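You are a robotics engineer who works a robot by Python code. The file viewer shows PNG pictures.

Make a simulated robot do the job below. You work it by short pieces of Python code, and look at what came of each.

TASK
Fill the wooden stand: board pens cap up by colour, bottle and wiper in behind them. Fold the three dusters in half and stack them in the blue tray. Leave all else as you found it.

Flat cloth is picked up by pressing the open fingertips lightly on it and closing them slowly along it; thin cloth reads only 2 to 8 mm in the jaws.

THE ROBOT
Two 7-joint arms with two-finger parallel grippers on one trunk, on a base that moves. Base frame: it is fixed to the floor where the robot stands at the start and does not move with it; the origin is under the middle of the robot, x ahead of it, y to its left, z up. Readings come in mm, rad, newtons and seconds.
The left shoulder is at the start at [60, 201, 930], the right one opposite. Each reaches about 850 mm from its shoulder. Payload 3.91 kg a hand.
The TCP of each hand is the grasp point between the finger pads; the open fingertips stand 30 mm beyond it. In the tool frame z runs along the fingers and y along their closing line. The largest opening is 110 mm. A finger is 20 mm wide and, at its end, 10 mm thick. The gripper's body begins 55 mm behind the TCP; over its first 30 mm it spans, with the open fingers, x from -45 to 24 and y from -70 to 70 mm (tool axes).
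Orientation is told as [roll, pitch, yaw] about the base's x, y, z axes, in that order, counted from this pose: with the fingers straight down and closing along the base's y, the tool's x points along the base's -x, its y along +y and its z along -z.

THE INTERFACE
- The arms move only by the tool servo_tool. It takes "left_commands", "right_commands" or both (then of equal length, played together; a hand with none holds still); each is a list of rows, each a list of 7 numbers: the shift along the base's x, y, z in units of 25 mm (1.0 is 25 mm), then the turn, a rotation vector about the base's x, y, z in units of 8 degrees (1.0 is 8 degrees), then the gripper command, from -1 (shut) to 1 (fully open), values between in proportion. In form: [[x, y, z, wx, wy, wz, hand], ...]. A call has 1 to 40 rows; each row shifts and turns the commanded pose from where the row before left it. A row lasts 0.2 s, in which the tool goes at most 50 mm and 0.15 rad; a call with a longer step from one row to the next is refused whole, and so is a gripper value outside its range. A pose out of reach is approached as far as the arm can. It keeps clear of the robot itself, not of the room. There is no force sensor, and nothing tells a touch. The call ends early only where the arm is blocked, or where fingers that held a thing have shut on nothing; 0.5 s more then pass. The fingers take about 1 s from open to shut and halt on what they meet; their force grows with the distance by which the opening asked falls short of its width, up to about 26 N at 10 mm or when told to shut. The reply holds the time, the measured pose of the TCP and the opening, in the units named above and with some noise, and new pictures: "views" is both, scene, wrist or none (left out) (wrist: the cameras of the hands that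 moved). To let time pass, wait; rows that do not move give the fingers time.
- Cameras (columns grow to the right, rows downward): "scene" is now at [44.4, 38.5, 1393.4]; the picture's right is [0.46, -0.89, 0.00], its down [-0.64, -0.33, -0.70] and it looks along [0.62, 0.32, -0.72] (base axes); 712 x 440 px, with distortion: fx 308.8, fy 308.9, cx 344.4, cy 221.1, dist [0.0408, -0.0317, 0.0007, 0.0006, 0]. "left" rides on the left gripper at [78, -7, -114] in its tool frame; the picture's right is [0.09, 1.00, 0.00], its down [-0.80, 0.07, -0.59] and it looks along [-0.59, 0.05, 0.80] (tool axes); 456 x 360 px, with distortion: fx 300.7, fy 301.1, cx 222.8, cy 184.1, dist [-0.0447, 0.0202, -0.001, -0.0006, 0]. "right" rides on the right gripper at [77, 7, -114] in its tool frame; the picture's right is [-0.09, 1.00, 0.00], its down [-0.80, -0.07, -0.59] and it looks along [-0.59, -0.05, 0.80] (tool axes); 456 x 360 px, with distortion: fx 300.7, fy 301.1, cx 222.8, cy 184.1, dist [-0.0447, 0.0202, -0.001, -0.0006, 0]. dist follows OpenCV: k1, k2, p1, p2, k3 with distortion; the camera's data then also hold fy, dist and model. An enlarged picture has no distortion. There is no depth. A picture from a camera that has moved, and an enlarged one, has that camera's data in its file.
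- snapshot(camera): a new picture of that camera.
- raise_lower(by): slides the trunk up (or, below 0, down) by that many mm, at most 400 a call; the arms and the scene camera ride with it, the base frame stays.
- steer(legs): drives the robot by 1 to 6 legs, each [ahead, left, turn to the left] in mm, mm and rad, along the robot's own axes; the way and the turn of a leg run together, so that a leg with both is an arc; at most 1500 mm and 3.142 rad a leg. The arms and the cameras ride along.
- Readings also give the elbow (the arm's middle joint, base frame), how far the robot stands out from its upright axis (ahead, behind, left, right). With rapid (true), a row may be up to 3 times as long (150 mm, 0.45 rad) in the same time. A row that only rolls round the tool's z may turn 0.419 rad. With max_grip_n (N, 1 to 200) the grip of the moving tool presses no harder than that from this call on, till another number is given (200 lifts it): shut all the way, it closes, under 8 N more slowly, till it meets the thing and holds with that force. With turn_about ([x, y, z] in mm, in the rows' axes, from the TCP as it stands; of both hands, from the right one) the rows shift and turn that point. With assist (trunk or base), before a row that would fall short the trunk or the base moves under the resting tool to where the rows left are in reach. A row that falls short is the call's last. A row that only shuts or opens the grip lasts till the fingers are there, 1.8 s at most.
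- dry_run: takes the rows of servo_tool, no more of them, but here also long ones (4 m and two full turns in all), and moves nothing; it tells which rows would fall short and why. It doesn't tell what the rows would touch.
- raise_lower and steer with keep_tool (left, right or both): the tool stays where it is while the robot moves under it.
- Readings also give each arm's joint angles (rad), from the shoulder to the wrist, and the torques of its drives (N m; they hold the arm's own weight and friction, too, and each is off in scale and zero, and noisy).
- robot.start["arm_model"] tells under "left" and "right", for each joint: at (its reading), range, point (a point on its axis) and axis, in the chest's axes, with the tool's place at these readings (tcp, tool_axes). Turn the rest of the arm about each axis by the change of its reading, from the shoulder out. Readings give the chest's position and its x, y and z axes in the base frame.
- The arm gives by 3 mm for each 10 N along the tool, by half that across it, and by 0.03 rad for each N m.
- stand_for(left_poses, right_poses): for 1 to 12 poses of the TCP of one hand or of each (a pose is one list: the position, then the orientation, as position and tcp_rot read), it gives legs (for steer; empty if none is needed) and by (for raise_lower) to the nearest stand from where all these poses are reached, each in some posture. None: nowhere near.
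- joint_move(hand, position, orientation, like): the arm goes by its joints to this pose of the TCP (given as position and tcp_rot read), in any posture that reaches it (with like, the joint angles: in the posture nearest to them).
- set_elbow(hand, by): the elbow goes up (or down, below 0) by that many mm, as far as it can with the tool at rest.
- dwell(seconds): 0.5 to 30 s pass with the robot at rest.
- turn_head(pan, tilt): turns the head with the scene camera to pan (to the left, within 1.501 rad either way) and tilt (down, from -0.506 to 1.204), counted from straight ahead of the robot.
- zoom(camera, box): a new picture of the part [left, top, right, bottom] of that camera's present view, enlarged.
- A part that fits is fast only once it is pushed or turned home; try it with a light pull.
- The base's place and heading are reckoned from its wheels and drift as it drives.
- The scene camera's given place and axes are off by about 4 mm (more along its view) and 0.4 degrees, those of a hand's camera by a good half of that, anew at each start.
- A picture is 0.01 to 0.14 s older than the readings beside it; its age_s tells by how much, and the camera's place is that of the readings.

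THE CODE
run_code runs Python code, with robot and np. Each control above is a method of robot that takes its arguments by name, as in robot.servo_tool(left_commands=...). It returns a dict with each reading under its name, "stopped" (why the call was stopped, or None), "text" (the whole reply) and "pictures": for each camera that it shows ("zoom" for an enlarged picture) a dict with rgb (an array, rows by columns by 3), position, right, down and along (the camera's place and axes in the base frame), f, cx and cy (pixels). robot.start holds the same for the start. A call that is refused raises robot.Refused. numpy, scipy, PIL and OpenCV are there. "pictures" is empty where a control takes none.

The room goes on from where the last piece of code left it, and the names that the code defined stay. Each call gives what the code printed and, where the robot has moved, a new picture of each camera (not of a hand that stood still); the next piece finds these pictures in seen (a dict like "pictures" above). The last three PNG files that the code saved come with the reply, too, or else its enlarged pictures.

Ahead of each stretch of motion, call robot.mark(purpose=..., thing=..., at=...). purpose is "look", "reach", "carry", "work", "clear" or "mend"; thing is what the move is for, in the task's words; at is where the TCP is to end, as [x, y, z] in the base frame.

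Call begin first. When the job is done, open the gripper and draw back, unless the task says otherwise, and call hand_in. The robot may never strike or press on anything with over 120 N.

Request:
begin()

```text
The code runs in /workdir/runs/start0.
time_s: 0.0
left_position: [406.7, 425.5, 1012.6]
left_tcp_rot: [-0.002, 0.0, 0.0]
left_width: 110.1
left_joint angles: [0.283, 0.15, -0.033, 1.377, -0.328, 1.504, -0.311]
left_joint torques: [-3.9, -8.43, 1.94, -6.02, 0.09, -0.01, 0.0]
left_elbow: [109.0, 329.0, 1239.0]
right_position: [306.7, 34.4, 1005.0]
right_tcp_rot: [0.0, 0.0, 0.002]
right_width: 110.1
right_joint angles: [-0.609, 0.38, 0.396, 1.655, -0.333, 1.445, 1.093]
right_joint torques: [-2.43, -8.34, 1.43, -6.58, 0.01, 0.05, 0.0]
right_elbow: [163.0, -242.0, 1250.0]
trunk travel left (down, up): [-374.0, 216.0]
robot x, y, heading: [1.3, 3.1, -0.001]
stands out: [450.0, 290.0, 500.0, 310.0]
chest position: [1.2, 0.8, 929.9]
chest axes: [[1.0, 0.0, -0.0013], [0.0, 1.0, -0.0009], [0.0013, 0.0009, 1.0]]
head pan, tilt: [0.473, 0.799]
at 0 s; pictures: scene, right, left
```

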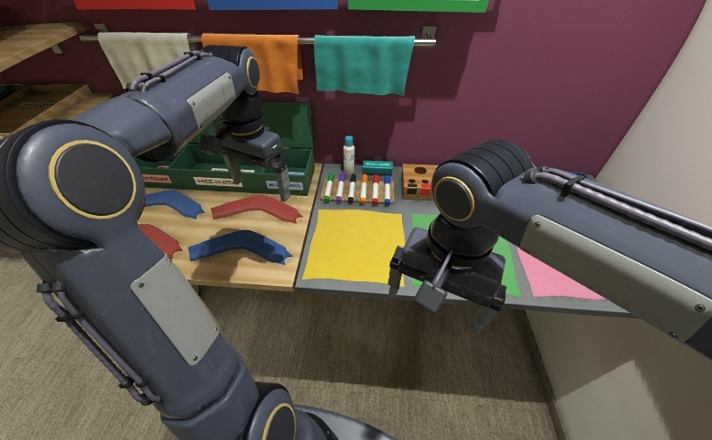

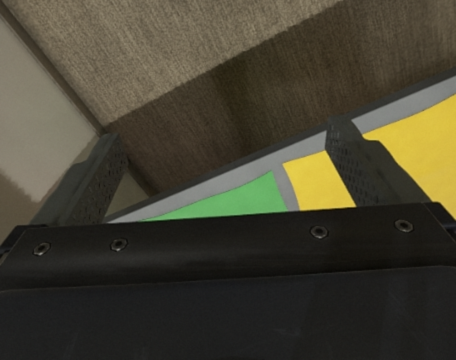

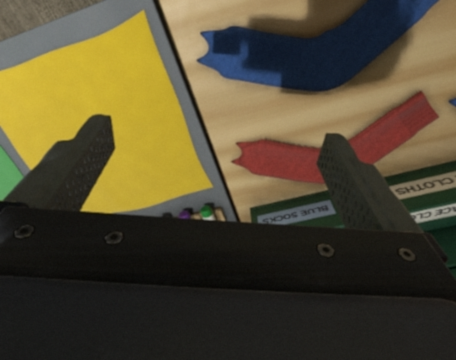

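```python
import json
print({k:(v if k not in('pictures','text') else '...') for k,v in robot.start.items()})
for k,p in robot.start['pictures'].items():
    print(k,{a:b for a,b in p.items() if a!='rgb'})
r=robot.zoom(camera='scene',box=[300,120,480,231])
print({a:b for a,b in r['pictures']['zoom'].items() if a!='rgb'}, r['pictures']['zoom']['rgb'].shape)
```

```text
{'stopped': None, 'text': '...', 'time_s': 0.0, 'left_position': [406.7, 425.5, 1012.6], 'left_tcp_rot': [-0.002, 0.0, 0.0], 'left_width': 110.1, 'left_joint angles': [0.283, 0.15, -0.033, 1.377, -0.328, 1.504, -0.311], 'left_joint torques': [-3.9, -8.43, 1.94, -6.02, 0.09, -0.01, 0.0], 'left_elbow': [109.0, 329.0, 1239.0], 'right_position': [306.7, 34.4, 1005.0], 'right_tcp_rot': [0.0, 0.0, 0.002], 'right_width': 110.1, 'right_joint angles': [-0.609, 0.38, 0.396, 1.655, -0.333, 1.445, 1.093], 'right_joint torques': [-2.43, -8.34, 1.43, -6.58, 0.01, 0.05, 0.0], 'right_elbow': [163.0, -242.0, 1250.0], 'trunk travel left (down, up)': [-374.0, 216.0], 'robot x, y, heading': [1.3, 3.1, -0.001], 'stands out': [450.0, 290.0, 500.0, 310.0], 'chest position': [1.2, 0.8, 929.9], 'chest axes': [[1.0, 0.0, -0.0013], [0.0, 1.0, -0.0009], [0.0013, 0.0009, 1.0]], 'head pan, tilt': [0.473, 0.799], 'pictures': '...', 'arm_model': {'left': {'at': [0.28239, 0.15097, -0.03299, 1.37672, -0.3276, 1.50447, -0.31102], 'range': [[-2.25147, 2.25147], [-1.46608, 2.05949], [-2.56563, 2.56563], [0.03491, 2.6529], [-2.86234, 2.86234], [-2.00713, 2.00713], [-3.00197, 3.00197]], 'point': [[59.0, 145.5, -150.8], [58.8, 200.6, 0.5], [73.3, 238.9, 93.3], [107.2, 328.2, 309.7], [202.0, 358.7, 303.3], [403.6, 423.5, 289.7], [403.7, 423.6, 219.7]], 'axis': [[-0.0013, 0.3421, 0.9397], [-0.2783, 0.9024, -0.3289], [-0.1432, -0.3775, -0.9149], [-0.3095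, 0.8951, -0.321], [-0.9501, -0.3055, 0.064], [-0.3061, 0.952, 0.0002], [-0.0022, -0.0009, 1.0]], 'slides': [False, False, False, False, False, False, False], 'tcp': [404.0, 423.7, 84.7], 'tool_axes': [[-1.0, 0.0, -0.0022], [0.0, 1.0, 0.0009], [0.0022, 0.0009, -1.0]]}, 'right': {'at': [-0.60842, 0.38066, 0.39549, 1.6544, -0.33301, 1.44531, 1.09258], 'range': [[-2.25147, 2.25147], [-1.46608, 2.05949], [-2.56563, 2.56563], [0.03491, 2.6529], [-2.86234, 2.86234], [-2.00713, 2.00713], [-3.00197, 3.00197]], 'point': [[59.0, -146.9, -151.0], [58.8, -202.2, 0.1], [89.6, -214.4, 96.0], [161.4, -242.7, 319.6], [206.9, -154.7, 307.3], [303.6, 32.3, 281.2], [303.8, 32.4, 211.2]], 'axis': [[0.0012, 0.3437, -0.9391], [-0.5719, 0.7706, 0.2813], [0.3037, -0.1197, 0.9452], [-0.8213, 0.47, 0.3234], [0.4559, 0.8815, -0.1232], [-0.8883, 0.4593, -0.001], [0.0018, 0.0013, -1.0]], 'slides': [False, False, False, False, False, False, False], 'tcp': [304.0, 32.6, 76.2], 'tool_axes': [[-1.0, -0.0011, -0.0018], [-0.0011, 1.0, 0.0013], [0.0018, 0.0013, -1.0]]}}}
scene {'position': array([  44.4,   38.5, 1393.4]), 'right': array([ 4.563e-01, -8.898e-01,  2.000e-04]), 'down': array([-0.6392, -0.3279, -0.6956]), 'along': array([ 0.619 ,  0.3172, -0.7184]), 'f': 308.8, 'cx': 344.4, 'cy': 221.1, 'fy': 308.9, 'dist': array([ 0.0408, -0.0317,  0.0007,  0.0006,  0.    ]), 'model': 'radial', 'age_s': 0.049}
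right {'position': array([ 229. ,   40.9, 1119.7]), 'right': array([ 0.0855,  0.9963, -0.0016]), 'down': array([ 0.8021, -0.0679,  0.5935]), 'along': array([ 0.5912, -0.052 , -0.8049]), 'f': 300.7, 'cx': 222.8, 'cy': 184.1, 'fy': 301.1, 'dist': array([-0.0447,  0.0202, -0.001 , -0.0006,  0.    ]), 'model': 'radial', 'age_s': 0.041}
left {'position': array([ 328.8,  418.1, 1126.3]), 'right': array([-0.0894,  0.996 , -0.0019]), 'down': array([0.8016, 0.0731, 0.5935]), 'along': array([ 0.5912,  0.0516, -0.8049]), 'f': 300.7, 'cx': 222.8, 'cy': 184.1, 'fy': 301.1, 'dist': array([-0.0447,  0.0202, -0.001 , -0.0006,  0.    ]), 'model': 'radial', 'age_s': 0.025}
{'position': array([  44.4,   38.5, 1393.4]), 'right': array([ 4.563e-01, -8.898e-01,  2.000e-04]), 'down': array([-0.6392, -0.3279, -0.6956]), 'along': array([ 0.619 ,  0.3172, -0.7184]), 'f': 1228.8, 'cx': 176.4, 'cy': 401.9, 'age_s': 0.049} (443, 712, 3)
at 0 s; pictures: 002_zoom.png
```

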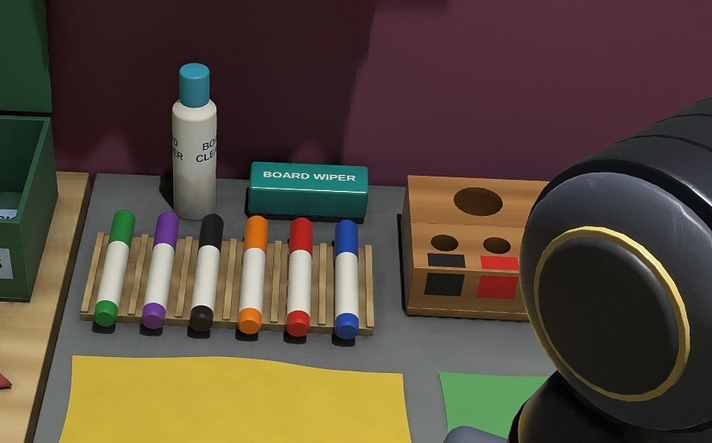

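```python
from PIL import Image
import cv2
S0=robot.start['pictures']['scene']
def ray(p,u,v):
    fy=p.get('fy',p['f'])
    if 'dist' in p and p['dist'] is not None:
        K=np.array([[p['f'],0,p['cx']],[0,fy,p['cy']],[0,0,1.]])
        x,y=cv2.undistortPoints(np.array([[[u,v]]],float),K,np.array(p['dist'],float))[0,0]
    else:
        x,y=(u-p['cx'])/p['f'],(v-p['cy'])/fy
    d=np.array(p['along'])+x*np.array(p['right'])+y*np.array(p['down'])
    return np.array(p['position'],float),d/np.linalg.norm(d)
def onz(p,u,v,z):
    o,d=ray(p,u,v); return o+d*(z-o[2])/d[2]
def proj(p,P):
    q=np.array(P,float)-p['position']
    x,y,z=q@p['right'],q@p['down'],q@p['along']
    x/=z;y/=z
    if 'dist' in p and p['dist'] is not None:
        k1,k2,p1,p2,k3=p['dist']; r2=x*x+y*y; c=1+k1*r2+k2*r2*r2+k3*r2**3
        x,y=x*c+2*p1*x*y+p2*(r2+2*x*x), y*c+p1*(r2+2*y*y)+2*p2*x*y
    return np.array([p['f']*x+p['cx'],p.get('fy',p['f'])*y+p['cy']])
def tri(obs):
    A=np.zeros((3,3));b=np.zeros(3);rs=[]
    for p,u,v in obs:
        o,d=ray(p,u,v);M=np.eye(3)-np.outer(d,d);A+=M;b+=M@o;rs.append((o,d))
    P=np.linalg.solve(A,b)
    return P,[round(float(np.linalg.norm(np.cross(P-o,d))),1) for o,d in rs]
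def save(p,name,scale=1):
    im=Image.fromarray(p['rgb'] if isinstance(p,dict) else p)
    if scale!=1: im=im.resize((int(im.width*scale),int(im.height*scale)),Image.LANCZOS)
    im.save(name)
np.set_printoptions(precision=1,suppress=True)
Z1=r['pictures']['zoom']
L0=robot.start['pictures']['left'];R0=robot.start['pictures']['right']
# yellow duster corners
print(tri([(S0,318,209),(L0,212,189)]))
print(tri([(S0,303,278),(L0,143,11)]))
print(tri([(S0,412,286),(R0,273,171)]))
robot.mark(purpose='look',thing='blue tray',at=[306.7,34.4,1005.0])
r=robot.turn_head(pan=-0.2,tilt=0.75)
S1=r['pictures']['scene']
save(S1,'a.png',2)
```

```text
(array([625.7, 426.9, 733.3]), [2.7, 2.7])
(array([381.2, 329.7, 740.7]), [3.0, 3.0])
(array([359. ,  67.8, 929.5]), [0.5, 0.5])
at 1 s; pictures: scene, a.png
```

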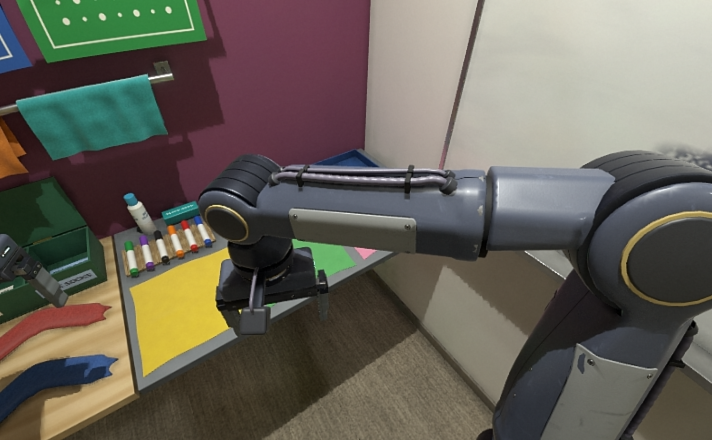

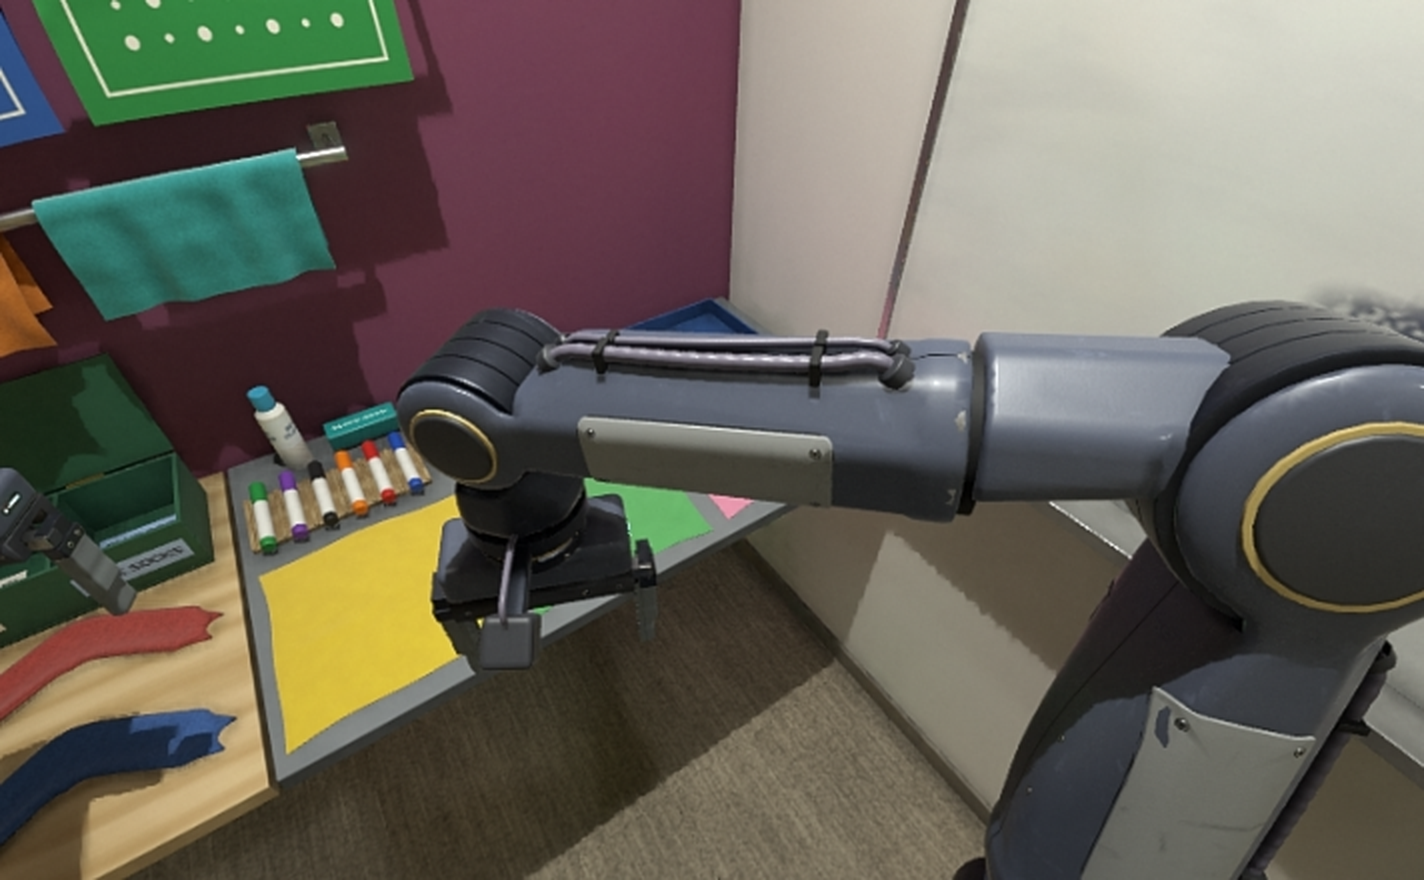

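```python
zt=737
for n,(u,v) in dict(frontL=(296,288),frontR=(628,312),backL=(323,164),yA=(318,209),yB=(402,213),yC=(404,286),yD=(303,278),gA=(411,214),gC=(520,295),pD=(534,296)).items():
    print(n,onz(S0,u,v,zt))
for n,(u,v) in dict(frontL=(138,390),frontR=(392,254),backR=(363,148),backL=(113,236)).items():
    print(n,onz(S1,u,v,zt))
print('floor wall',onz(S1,378,275,0),onz(S1,490,405,0),onz(S0,528,320,0),onz(S0,560,435,0))
print('whiteboard ledge')
```

```text
frontL [354.  329.8 737. ]
frontR [ 648.9 -378.6  737. ]
backL [829.3 527.3 737. ]
yA [619.  424.2 737. ]
yB [720.1 188.6 737. ]
yC [479.7  97.4 737. ]
yD [386.  330.1 737. ]
gA [728.4 163.  737. ]
gC [ 583.1 -155.   737. ]
pD [ 595.5 -184.5  737. ]
frontL [351.1 336.2 737. ]
frontR [ 585.7 -260.5  737. ]
backR [1166.1 -321.6  737. ]
backL [817.  522.8 737. ]
floor wall [1047.7 -410.1    0. ] [ 342.  -671.7    0. ] [1061.9 -419.6    0. ] [ 624.1 -568.8    0. ]
whiteboard ledge
at 1 s; pictures: none, as the robot has not moved
```

```python
TH=0.394
def Rz(a): c,s=np.cos(a),np.sin(a); return np.array([[c,-s,0],[s,c,0],[0,0,1.]])
def toT(P): return Rz(-TH)@np.array(P,float)
def toB(P): return Rz(TH)@np.array(P,float)
def onL(p,u,v,L):
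    o,d=ray(p,u,v);o=toT(o);d=toT(d); return o+d*(L-o[1])/d[1]
def onA(p,u,v,A):
    o,d=ray(p,u,v);o=toT(o);d=toT(d); return o+d*(A-o[0])/d[0]
for uv in [(527,253),(565,278),(670,347),(712,380)]: print(onL(S1,*uv,-750))
a=robot.zoom(camera='scene',box=[480,200,712,440])
b=robot.zoom(camera='scene',box=[110,185,230,285]); Z2=b['pictures']['zoom']
```

```text
[ 226.9 -750.   763.6]
[ 126.4 -750.   766. ]
[ -92.7 -750.   775.2]
[-177.6 -750.   771.4]
at 1 s; pictures: 005_zoom.png, 006_zoom.png
```

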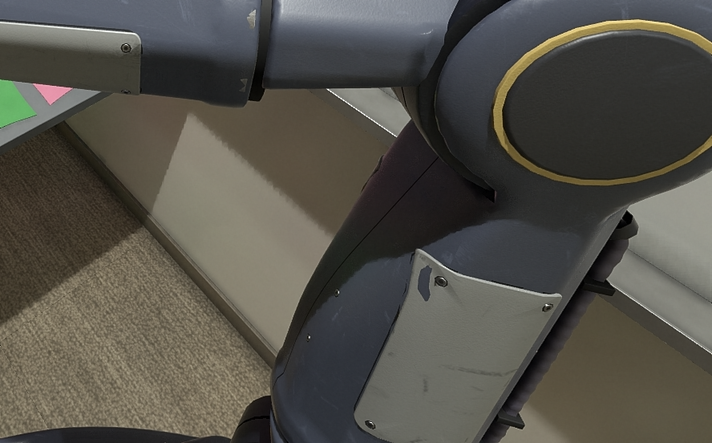

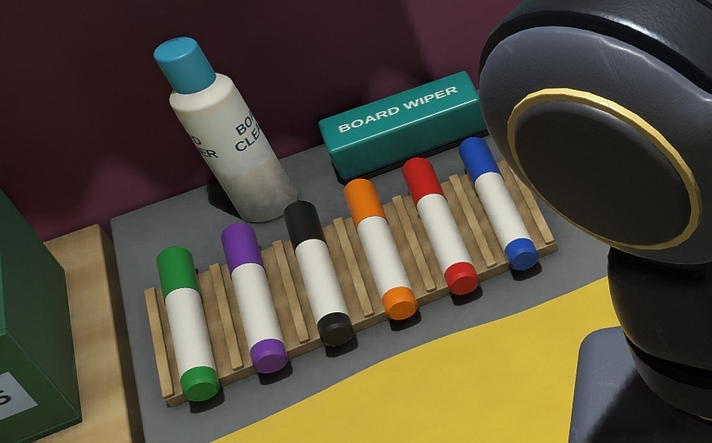

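```python
goal=toB([225,-215,0])[:2]-np.array([1.3,3.1])
th=TH+0.001
V=np.array([[np.sin(th),-(1-np.cos(th))],[1-np.cos(th),np.sin(th)]])/th
a,l=np.linalg.solve(V,goal);print(goal,a,l)
robot.mark(purpose='reach',thing='board pens',at=list(toB([225+405,-215+422,1012])))
r=robot.steer(legs=[[float(a),float(l),float(th)]])
print(r['text'])
S2=r['pictures']['scene']
```

```text
[ 289.  -115.3] 262.46620027487995 -170.82703945220274
time_s: 3.9
left_position: [493.7, 439.7, 1012.2]
left_tcp_rot: [-0.002, 0.002, 0.408]
left_width: 110.1
left_joint angles: [0.283, 0.152, -0.033, 1.375, -0.326, 1.506, -0.312]
left_joint torques: [-3.92, -8.16, 2.01, -5.85, 0.08, -0.03, 0.06]
left_elbow: [259.0, 233.0, 1239.0]
right_position: [557.4, 40.9, 1005.0]
right_tcp_rot: [-0.002, 0.002, 0.41]
right_width: 110.1
right_joint angles: [-0.607, 0.38, 0.394, 1.653, -0.333, 1.447, 1.093]
right_joint torques: [-2.47, -8.28, 1.38, -6.75, 0.02, 0.02, 0.01]
right_elbow: [535.0, -269.0, 1249.0]
trunk travel left (down, up): [-374.0, 216.0]
robot x, y, heading: [290.0, -115.1, 0.406]
stands out: [450.0, 290.0, 500.0, 310.0]
chest position: [290.2, -111.1, 929.9]
chest axes: [[0.9178, 0.3971, -0.0015], [-0.3971, 0.9178, -0.0008], [0.0011, 0.0014, 1.0]]
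head pan, tilt: [-0.201, 0.752]
at 4 s; pictures: scene, right, left
```

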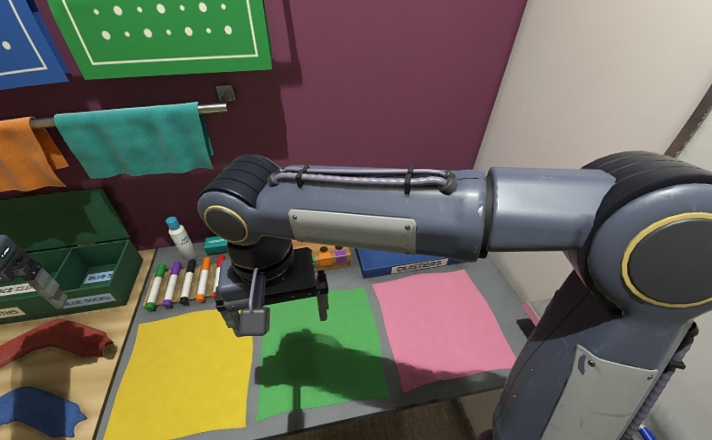

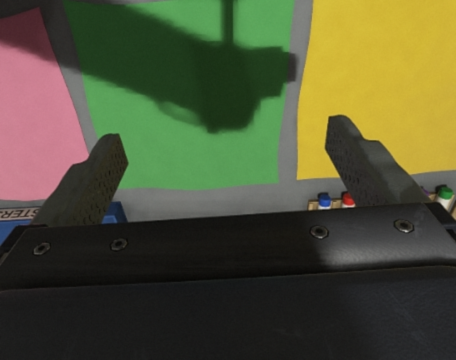

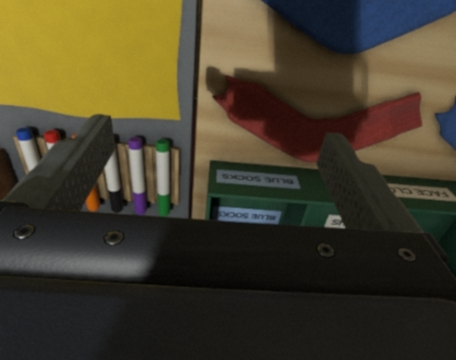

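```python
from scipy.spatial.transform import Rotation as Rot, Slerp
R00=np.diag([-1.,1,-1])
def rpy2R(rpy): return Rot.from_euler('xyz',rpy).as_matrix()@R00
def R2rpy(R): return Rot.from_matrix(R@R00).as_euler('xyz')
def RT(pitch=0,yaw=0,roll=0):
    # degrees, in table frame; pitch>0 = fingers lean forward (away from robot); result in base frame
    return Rz(TH)@Rot.from_euler('xyz',np.radians([roll,-pitch,yaw])).as_matrix()@R00
state={}
def upd(r):
    for h in('left','right'):
        if h+'_position' in r:
            state[h]=dict(p=np.array(r[h+'_position'],float),R=rpy2R(r[h+'_tcp_rot']),w=r[h+'_width'],q=np.array(r[h+'_joint angles']),e=np.array(r[h+'_elbow']),tq=np.array(r[h+'_joint torques']))
    state['last']=r
upd(r)
grip={'left':1.0,'right':1.0}
def g_of(w): return float(np.clip(w/55.-1,-1,1))
def show(h):
    s=state[h];e=Rot.from_matrix(Rz(-TH)@s['R']@R00).as_euler('xyz',degrees=True)
    print(h,'T',toT(s['p']),'roll,pitch,yaw',np.array([e[0],-e[1],e[2]]),'w',s['w'],'elbowT',toT(s['e']),'q',[round(float(x),2) for x in s['q']])
def seg_poses(p0,R0_,g0,wps):
    # wps: list of dict(p=T coords,R=,g=,v=mm per row,n=rows)
    out=[];p,R,g=p0,R0_,g0
    for w in wps:
        p1=toB(w['p']) if w.get('p') is not None else p
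        R1=w['R'] if w.get('R') is not None else R
        g1=w.get('g',g)
        rv=Rot.from_matrix(R1@R.T).as_rotvec()
        n=w.get('n') or max(1,int(np.ceil(max(np.linalg.norm(p1-p)/w.get('v',40),np.linalg.norm(rv)/w.get('vr',0.135)))))
        for i in range(1,n+1):
            t=i/n
            out.append((p+(p1-p)*t,Rot.from_rotvec(rv*t).as_matrix()@R,g1 if w.get('gnow',True) else g+(g1-g)*t))
        p,R,g=p1,R1,g1
    return out
def to_rows(p0,R0_,poses):
    rows=[];p,R=p0,R0_
    for p1,R1,g in poses:
        rv=Rot.from_matrix(R1@R.T).as_rotvec()
        rows.append([float(x) for x in list((p1-p)/25.)+list(np.degrees(rv)/8.)+[g]]);p,R=p1,R1
    return rows
def mkrows(h,wps):
    s=state[h];return to_rows(s['p'],s['R'],seg_poses(s['p'],s['R'],grip[h],wps))
def dry(h,wps):
    rr=robot.dry_run(**{h+'_commands':mkrows(h,wps)});print(rr['text']);return rr
def go(left=None,right=None,views='none',**kw):
    cm={}
    if left: cm['left']=mkrows('left',left)
    if right: cm['right']=mkrows('right',right)
    n=max(len(v) for v in cm.values())
    for h in cm:
        cm[h]+= [[0,0,0,0,0,0,cm[h][-1][6]]]*(n-len(cm[h]))
    assert n<=40,n
    if views!='none': kw['views']=views
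    rr=robot.servo_tool(**{h+'_commands':v for h,v in cm.items()},**kw)
    for h in cm: grip[h]=cm[h][-1][6]
    upd(rr)
    if rr['stopped']: print('STOPPED',rr['stopped'])
    for h in cm: show(h)
    return rr
def mark(purpose,thing,pT): robot.mark(purpose=purpose,thing=thing,at=[float(x) for x in toB(pT)])
show('left');show('right')
L2=seen['left'];R2=seen['right']
rr=dry('right',[dict(p=[600,-440,900],R=RT(25,25))])
print(rr.keys())
a=robot.zoom(camera='scene',box=[480,260,600,360])
for uv in [(520,322),(527,303),(530,338)]: print(onL(S2,*uv,-750),toT(onz(S2,*uv,760)))
```

```text
left T [ 624.7  216.5 1012.2] roll,pitch,yaw [-0.1 -0.1  0.8] w 110.1 elbowT [ 328.6  115.7 1239. ] q [0.28, 0.15, -0.03, 1.38, -0.33, 1.51, -0.31]
right T [ 530.4 -176.2 1005. ] roll,pitch,yaw [-0.1 -0.1  0.9] w 110.1 elbowT [ 390.7 -453.8 1249. ] q [-0.61, 0.38, 0.39, 1.65, -0.33, 1.45, 1.09]
every row is in reach
dict_keys(['stopped', 'text', 'every row is in reach', 'pictures'])
[ 596.9 -750.   658.6] [ 553.1 -678.6  760. ]
[ 611.  -750.   725.2] [ 593.8 -723.   760. ]
[ 554.3 -750.   656.8] [ 515.9 -677.5  760. ]
at 4 s; pictures: scene, 010_zoom.png
```

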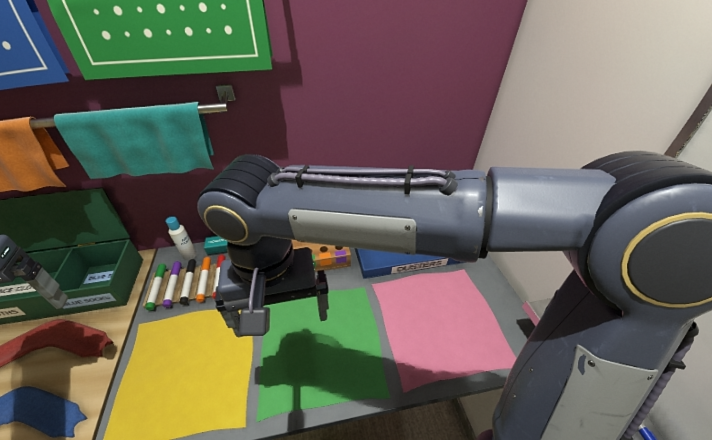

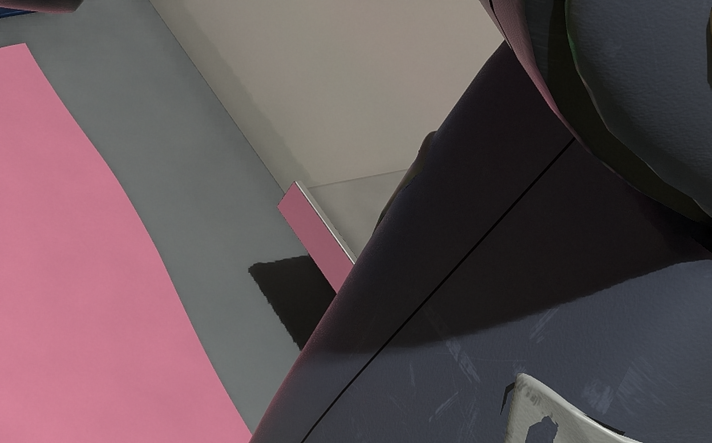

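```python
Z3=a['pictures']['zoom']
for L in(-750,-700,-680,-660,-640,-620):
    print(L,onL(S1,527,253,L),onL(S1,670,347,L),onL(Z3,297,182,L),onL(Z3,355,258,L),onL(Z3,279,207,L),onL(Z3,310,188,L),onL(Z3,420,170,L))
print(toT(onz(Z3,150,0,737)),toT(onz(Z3,280,190,737)),toT(onz(Z3,248,265,737)))
print(toT(S1['position']),toT(S2['position']))
```

```text
-750 [ 226.9 -750.   763.6] [ -92.7 -750.   775.2] [ 614.6 -750.   728.2] [ 565.6 -750.   731.1] [ 614.6 -750.   702.5] [ 606.8 -750.   734.3] [ 568.4 -750.   810.1]
-700 [ 214.1 -700.   807.9] [ -83.1 -700.   818.7] [ 582.3 -700.   792.5] [ 538.  -700.   795.1] [ 582.3 -700.   769.3] [ 575.2 -700.   798. ] [ 540.5 -700.   866.5]
-680 [ 209.  -680.   825.6] [ -79.3 -680.   836.1] [ 569.4 -680.   818.2] [ 527.  -680.   820.7] [ 569.4 -680.   796. ] [ 562.6 -680.   823.5] [ 529.4 -680.   889. ]
-660 [ 203.9 -660.   843.4] [ -75.5 -660.   853.5] [ 556.5 -660.   843.9] [ 515.9 -660.   846.3] [ 556.5 -660.   822.7] [ 550.  -660.   848.9] [ 518.2 -660.   911.6]
-640 [ 198.7 -640.   861.1] [ -71.7 -640.   870.9] [ 543.5 -640.   869.6] [ 504.9 -640.   871.9] [ 543.5 -640.   849.4] [ 537.4 -640.   874.4] [ 507.1 -640.   934.2]
-620 [ 193.6 -620.   878.8] [ -67.9 -620.   888.3] [ 530.6 -620.   895.3] [ 493.8 -620.   897.5] [ 530.6 -620.   876.1] [ 524.8 -620.   899.9] [ 495.9 -620.   956.8]
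[ 743.8 -731.8  737. ] [ 607.4 -731.   737. ] [ 569.8 -687.8  737. ]
[  43.9  -34.9 1397.4] [ 278.3 -229.5 1397.4]
at 4 s; pictures: none, as the robot has not moved
```

```python
mark('look','wooden stand',[590,-420,900])
rr=go(right=[dict(p=[590,-420,900],R=RT(40,30))])
print(rr['stands out'])
```

```text
right T [ 588.7 -420.6  899.7] roll,pitch,yaw [ 0.2 40.3 29.9] w 110.1 elbowT [ 223.4 -554.2 1232. ] q [-0.38, -0.21, -0.47, 2.4, 0.0, 0.33, -0.72]
[450.0, 290.0, 500.0, 410.0]
at 6 s; pictures: scene, right
```

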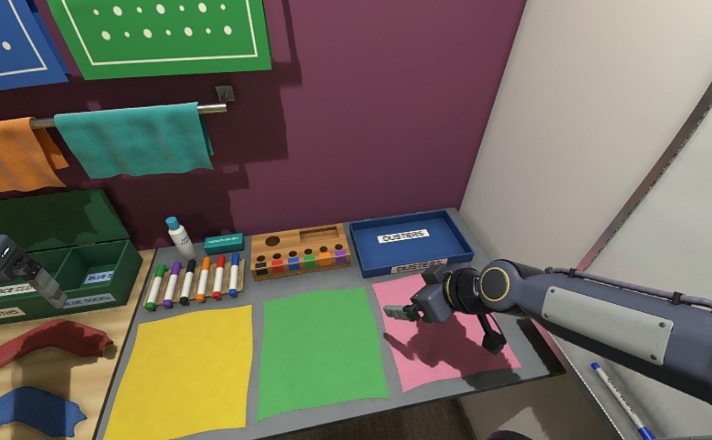

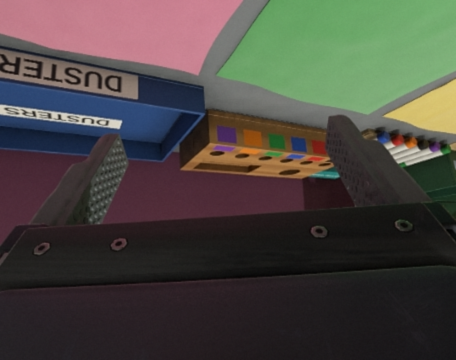

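```python
S3=seen['scene'];R3=seen['right']
ZS=robot.zoom(camera='scene',box=[242,213,362,287])['pictures']['zoom']
ZP=robot.zoom(camera='scene',box=[135,245,255,319])['pictures']['zoom']
ZB=robot.zoom(camera='scene',box=[145,205,265,279])['pictures']['zoom']
save(ZS,'a.png',2);save(ZP,'b.png',2);save(ZB,'c.png',2)
```

```text
at 6 s; pictures: a.png, b.png, c.png
```

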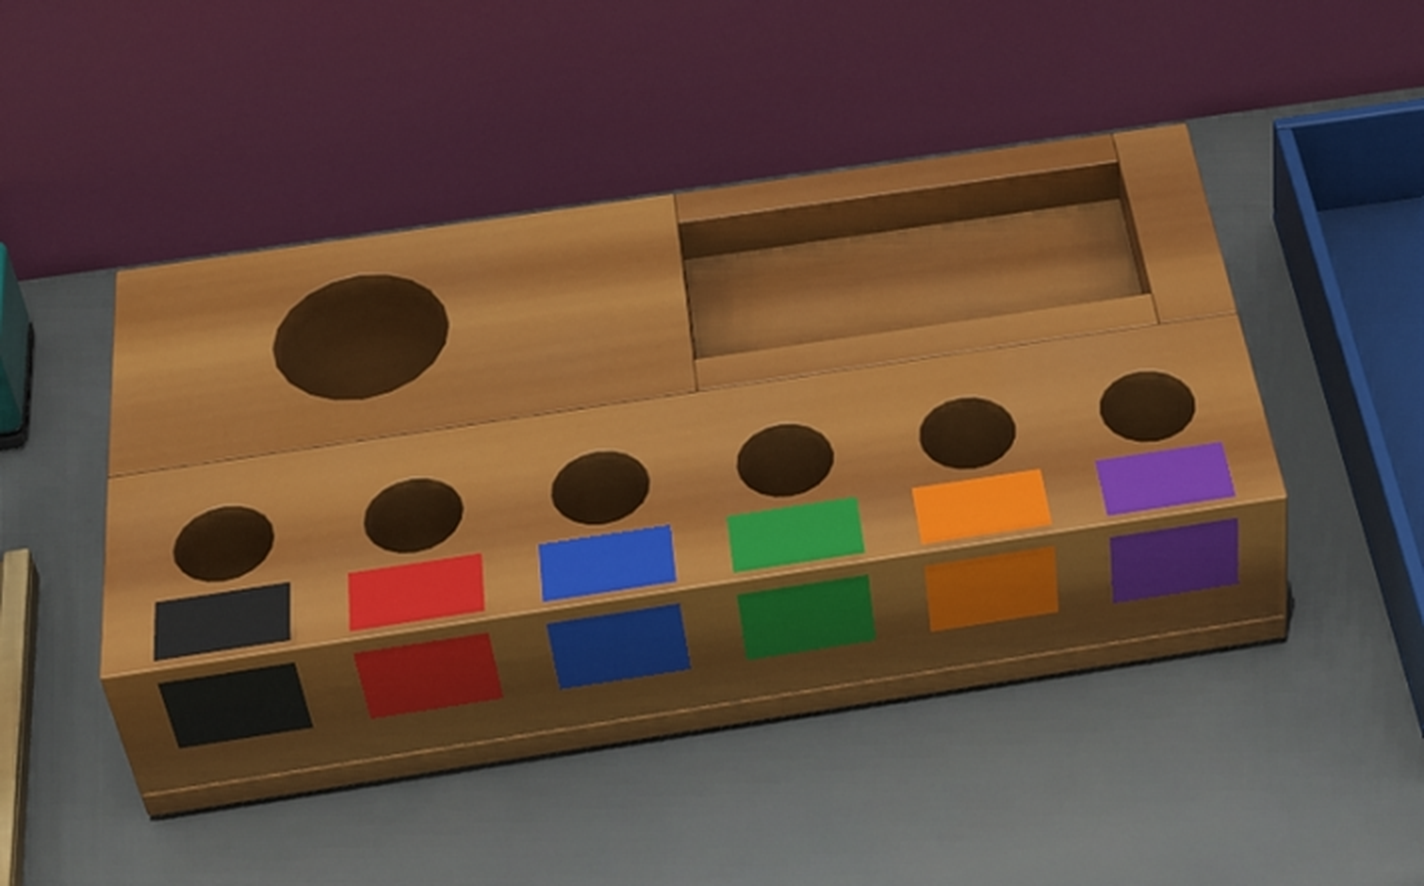

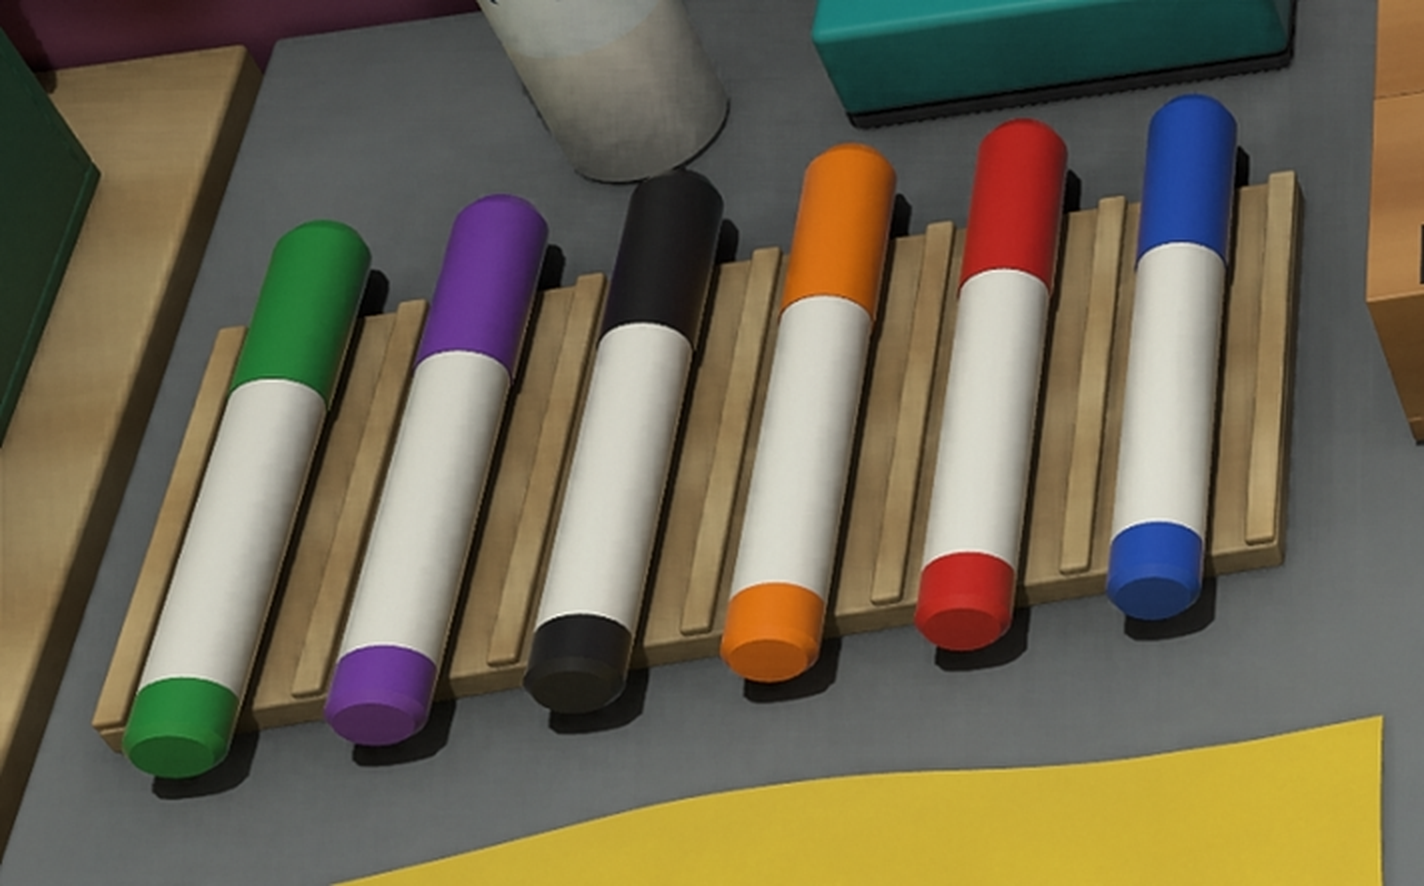

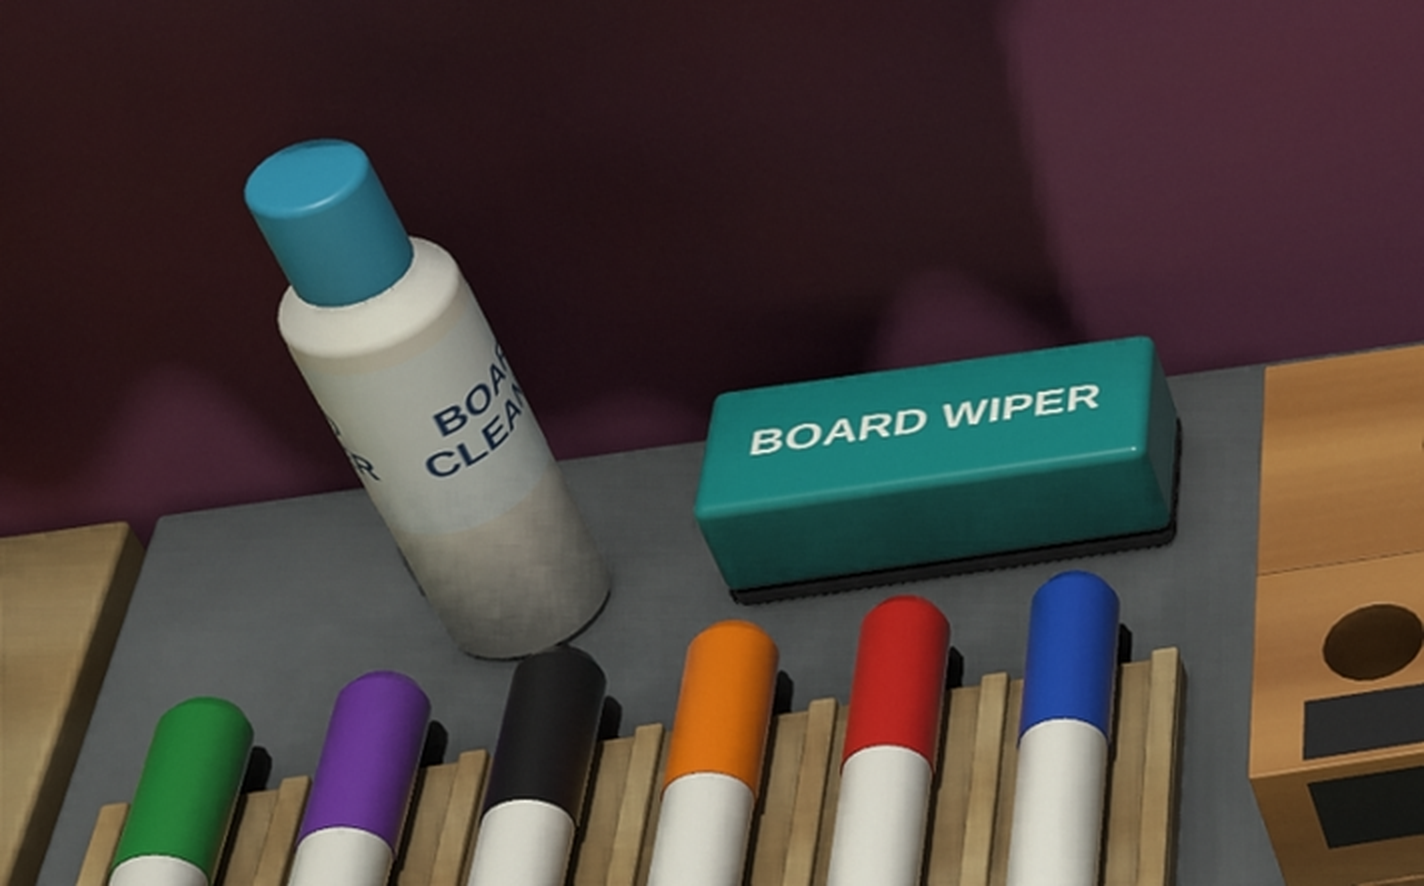

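```python
ZL=robot.zoom(camera='scene',box=[560,345,712,440])['pictures']['zoom']
ZR=robot.zoom(camera='right',box=[175,90,345,205])['pictures']['zoom']
ZLh=robot.zoom(camera='left',box=[0,100,200,230])['pictures']['zoom']
save(ZL,'a.png',1);save(ZR,'b.png',3);save(ZLh,'c.png',3)
print(ZR['rgb'].shape,ZLh['rgb'].shape)
```

```text
(360, 456, 3) (360, 456, 3)
at 6 s; pictures: a.png, b.png, c.png
```

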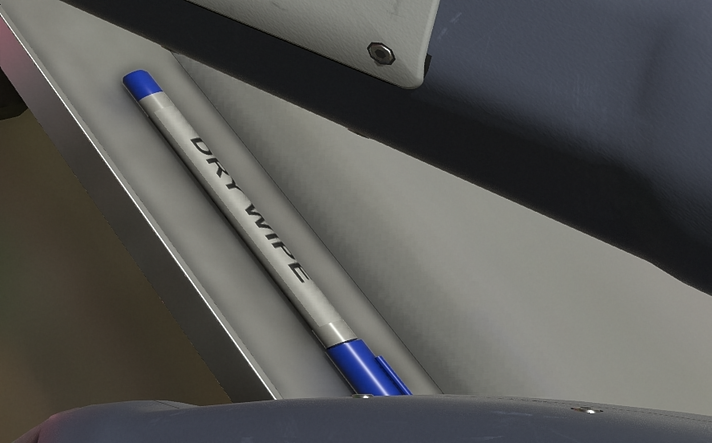

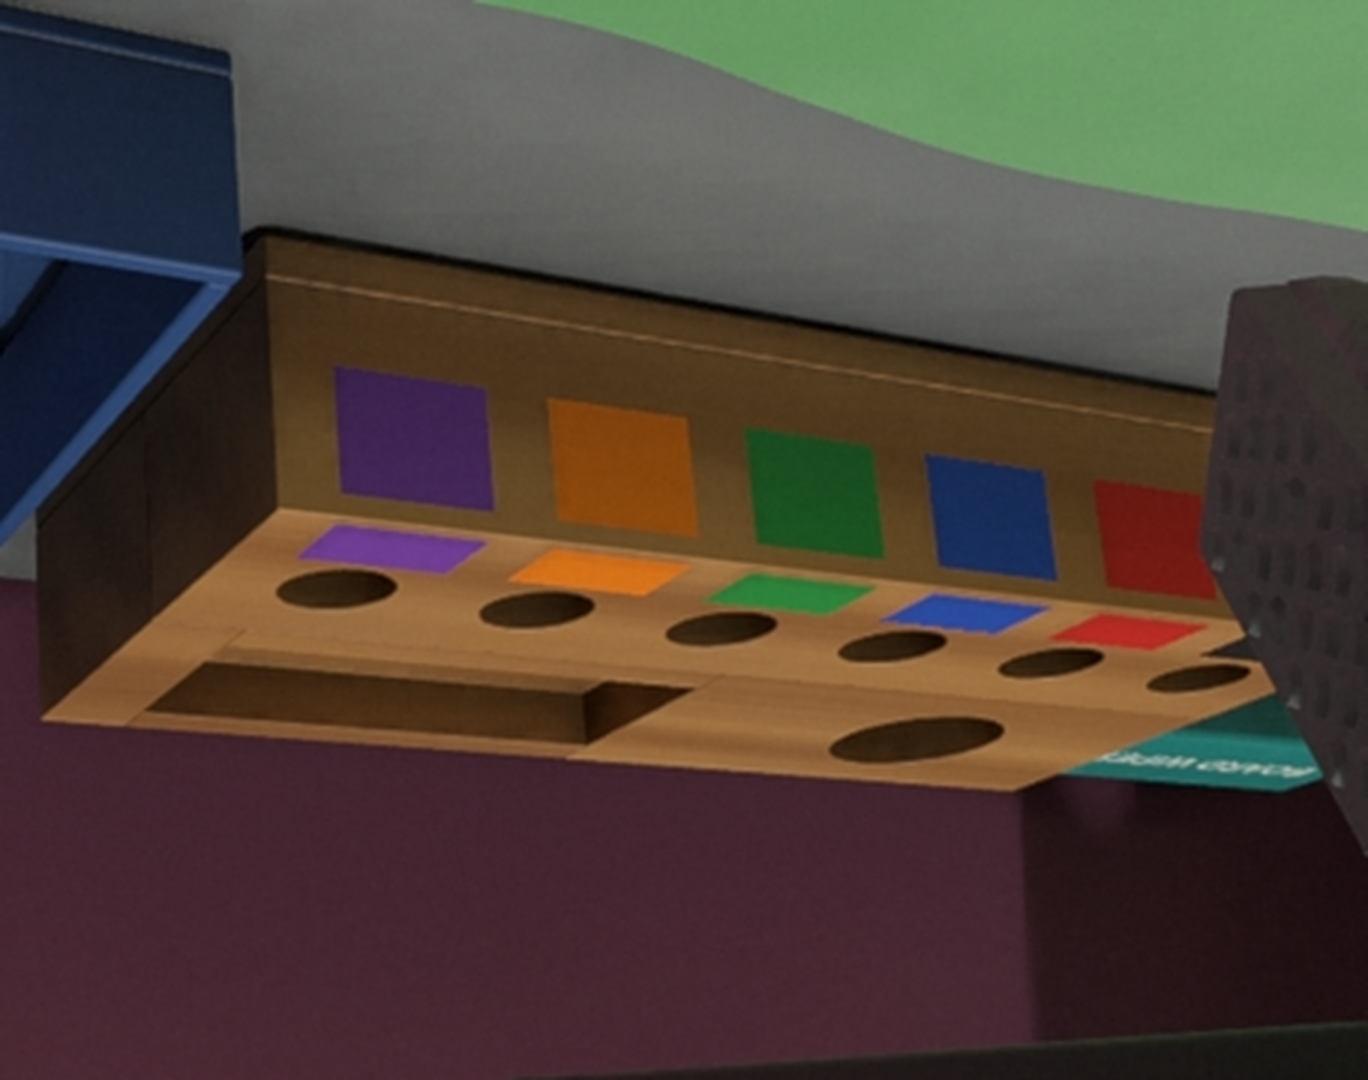

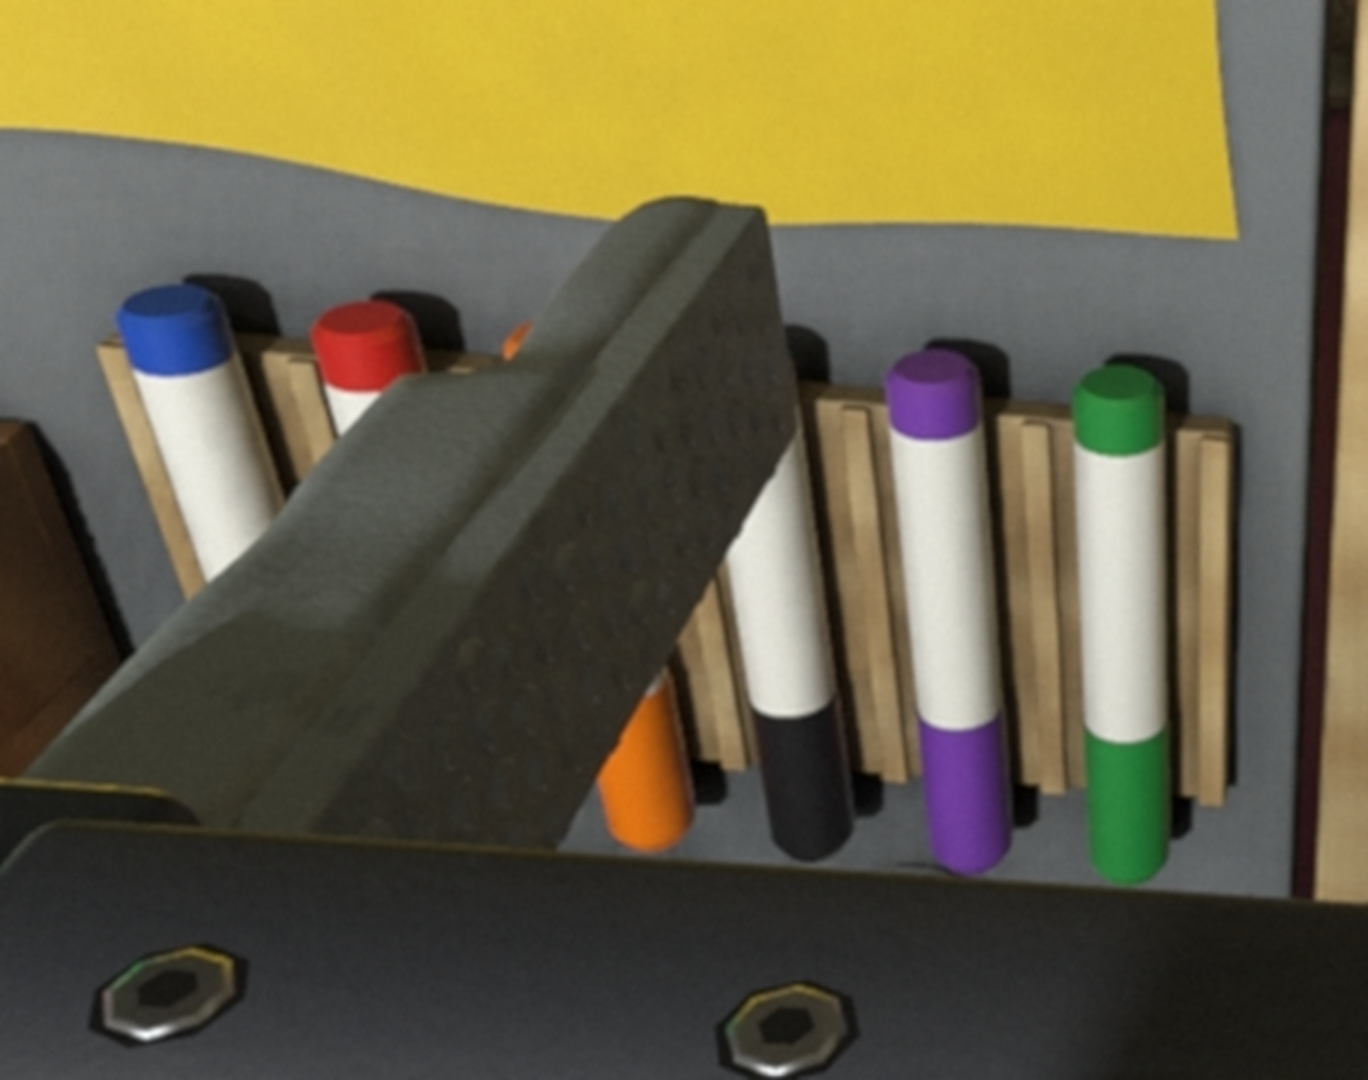

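```python
def px(p,s,u,v): return (p,(u+.5)/s-.5,(v+.5)/s-.5)
def T3(*o):
    P,e=tri(list(o));return toT(P),e
stand_obs={
'tfr':[px(ZS,2,1285,496),px(ZR,3,279,509)],
'tbr':[px(ZS,2,1187,124),px(ZR,3,42,719)],
'tbl':[px(ZS,2,117,271),px(ZR,3,1015,790)],
'bfr':[px(ZS,2,1286,638),px(ZR,3,265,236)],
'black':[px(ZS,2,223.5,543),px(ZR,3,1198,678)],
'red':[px(ZS,2,413.5,515),px(ZR,3,1051,663)],
'blue':[px(ZS,2,600.5,487),px(ZR,3,892,647)],
'green':[px(ZS,2,785,460),px(ZR,3,721,629)],
'orange':[px(ZS,2,967,433),px(ZR,3,537,609)],
'purple':[px(ZS,2,1147.5,406),px(ZR,3,336,588)],
'bottle':[px(ZS,2,361,337),px(ZR,3,917,739)],
's_fr':[px(ZS,2,1151,294),px(ZR,3,208,662)],
's_fl':[px(ZS,2,695,360),px(ZR,3,696,688)],
's_bl':[px(ZS,2,680,224),px(ZR,3,586,744)],
's_br':[px(ZS,2,1118,162),px(ZR,3,146,710)],
}
for k,o in stand_obs.items(): print(k,*T3(*o))
pen_obs={
'ycornerL':[(S3,139,323),px(ZLh,3,1238,239)],
'g_end':[px(ZP,2,174,756),px(ZLh,3,1118,381)],
'p_end':[px(ZP,2,376,723),px(ZLh,3,932,365)],
'r_end':[px(ZP,2,963,628),px(ZLh,3,363,317)],
'b_end':[px(ZP,2,1153,597),px(ZLh,3,169,301)],
'rack_fl':[px(ZP,2,93,727),px(ZLh,3,1228,438)],
'rib1':[px(ZP,2,308,694),px(ZLh,3,1036,424)],
'rib2':[px(ZP,2,503,662),px(ZLh,3,855,409)],
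'rib2far':[px(ZP,2,591,274),px(ZLh,3,896,783)],
'rib1far':[px(ZP,2,413,301),px(ZLh,3,1052,795)],
}
for k,o in pen_obs.items(): print(k,*T3(*o))
```

```text
tfr [ 774.8 -339.7  806.3] [0.2, 0.2]
tbr [ 889.6 -339.1  806.6] [0.7, 0.7]
tbl [893.1 -95.5 803.1] [1.5, 1.5]
bfr [ 772.3 -340.3  762.7] [0.9, 0.9]
black [ 808.9 -119.7  802.4] [2.1, 2.1]
red [ 808.3 -159.1  803.1] [1.8, 1.8]
blue [ 807.9 -198.4  803.7] [1.5, 1.5]
green [ 807.3 -237.6  804.3] [1.2, 1.2]
orange [ 806.6 -276.6  804.9] [0.7, 0.7]
purple [ 805.9 -315.7  805.7] [0.2, 0.2]
bottle [ 862.3 -149.1  803. ] [1.5, 1.5]
s_fr [ 838.8 -323.4  807.7] [2.1, 2.1]
s_fl [ 840.1 -221.2  804.2] [1.2, 1.2]
s_bl [ 882.5 -221.1  804.2] [0.7, 0.7]
s_br [ 880.7 -321.4  806. ] [0.7, 0.7]
ycornerL [726.9 167.  733.3] [1.9, 1.9]
g_end [752.5 144.6 749.1] [3.5, 3.5]
p_end [752.  106.4 750.5] [3.5, 3.5]
r_end [750.8  -6.5 754. ] [3.7, 3.7]
b_end [750.6 -43.9 755. ] [3.8, 3.8]
rack_fl [768.3 166.9 741.3] [3.6, 3.6]
rib1 [768.  125.7 742.5] [4.0, 4.0]
rib2 [767.3  87.7 744.2] [4.0, 4.0]
rib2far [868.7  88.5 745.7] [5.1, 5.1]
rib1far [868.7 126.1 745.3] [5.3, 5.3]
at 6 s; pictures: none, as the robot has not moved
```

```python
def refine(p,u,v,win=3):
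    g=p['rgb'].astype(np.float32)
    best=None
    # channel with most local contrast
    u0,v0=int(round(u)),int(round(v))
    patch=g[max(0,v0-5):v0+6,max(0,u0-5):u0+6].reshape(-1,3)
    c=patch-patch.mean(0);w=np.linalg.svd(c,full_matrices=False)[2][0]
    gg=(g@w).astype(np.float32)
    pt=np.array([[[u,v]]],np.float32)
    cv2.cornerSubPix(gg,pt,(win,win),(-1,-1),(3,40,0.001))
    return float(pt[0,0,0]),float(pt[0,0,1])
def montage(items,name,rad=10,sc=8,cols=8):
    tiles=[]
    for lab,p,u,v in items:
        M=np.array([[sc,0,-(u-rad)*sc],[0,sc,-(v-rad)*sc]],float)
        t=cv2.warpAffine(p['rgb'],M,(2*rad*sc,2*rad*sc),flags=cv2.INTER_CUBIC)
        cv2.drawMarker(t,(rad*sc,rad*sc),(255,0,0),cv2.MARKER_CROSS,14,1)
        cv2.putText(t,lab,(2,12),0,0.42,(255,255,255),1);tiles.append(t)
    while len(tiles)%cols: tiles.append(np.zeros_like(tiles[0]))
    save(np.vstack([np.hstack(tiles[i:i+cols]) for i in range(0,len(tiles),cols)]),name)
V=dict(S0=S0,S1=S1,S3=S3,L0=L0,R0=R0,L2=L2,R2=R2,R3=R3,ZS=ZS,ZP=ZP,ZB=ZB,ZR=ZR,ZLh=ZLh,Z1=Z1,Z2=Z2)
raw=[('yFL','S0',318,209),('yNL','S0',303,278),('yFR','S0',402,213),('gFL','S0',411,214),('gNR','S0',520,295),('pNL','S0',534,296),
('yFL','S1',130,288),('yNL','S1',143,375),('gNR','S1',355,265),('pNL','S1',364,259),
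('yFL','S3',139,323),('yFR','S3',252,305),('yNR','S3',246,427),('gFL','S3',264,301),('gFR','S3',366,287),('gNL','S3',257,419),('gNR','S3',389,397),('pFL','S3',372,284),('pNL','S3',404,390),('pNR','S3',521,367),
('yFL','L0',212,189),('yNL','L0',143,11),('gNL','R0',273,171),('yNR','R0',283,164),
('yFL','L2',179,120),('yFR','R2',297,179),('gFL','R2',278,182),('gFR','R2',103,186),('pNL','R2',45,7),
('gFR','R3',216,75),('pFL','R3',198,75),('yFR','R3',381,115),
('yFR','ZP',691,357),('yFL','ZLh',412.5,79.5),('yFL','Z1',73,356),('yFR','Z1',403,374),('gFL','Z1',440,373)]
corn=[(n,k)+refine(V[k],u,v) for n,k,u,v in raw]
montage([(n+' '+k,V[k],u,v) for n,k,u,v in corn],'a.png')
```

```text
at 6 s; pictures: a.png
```

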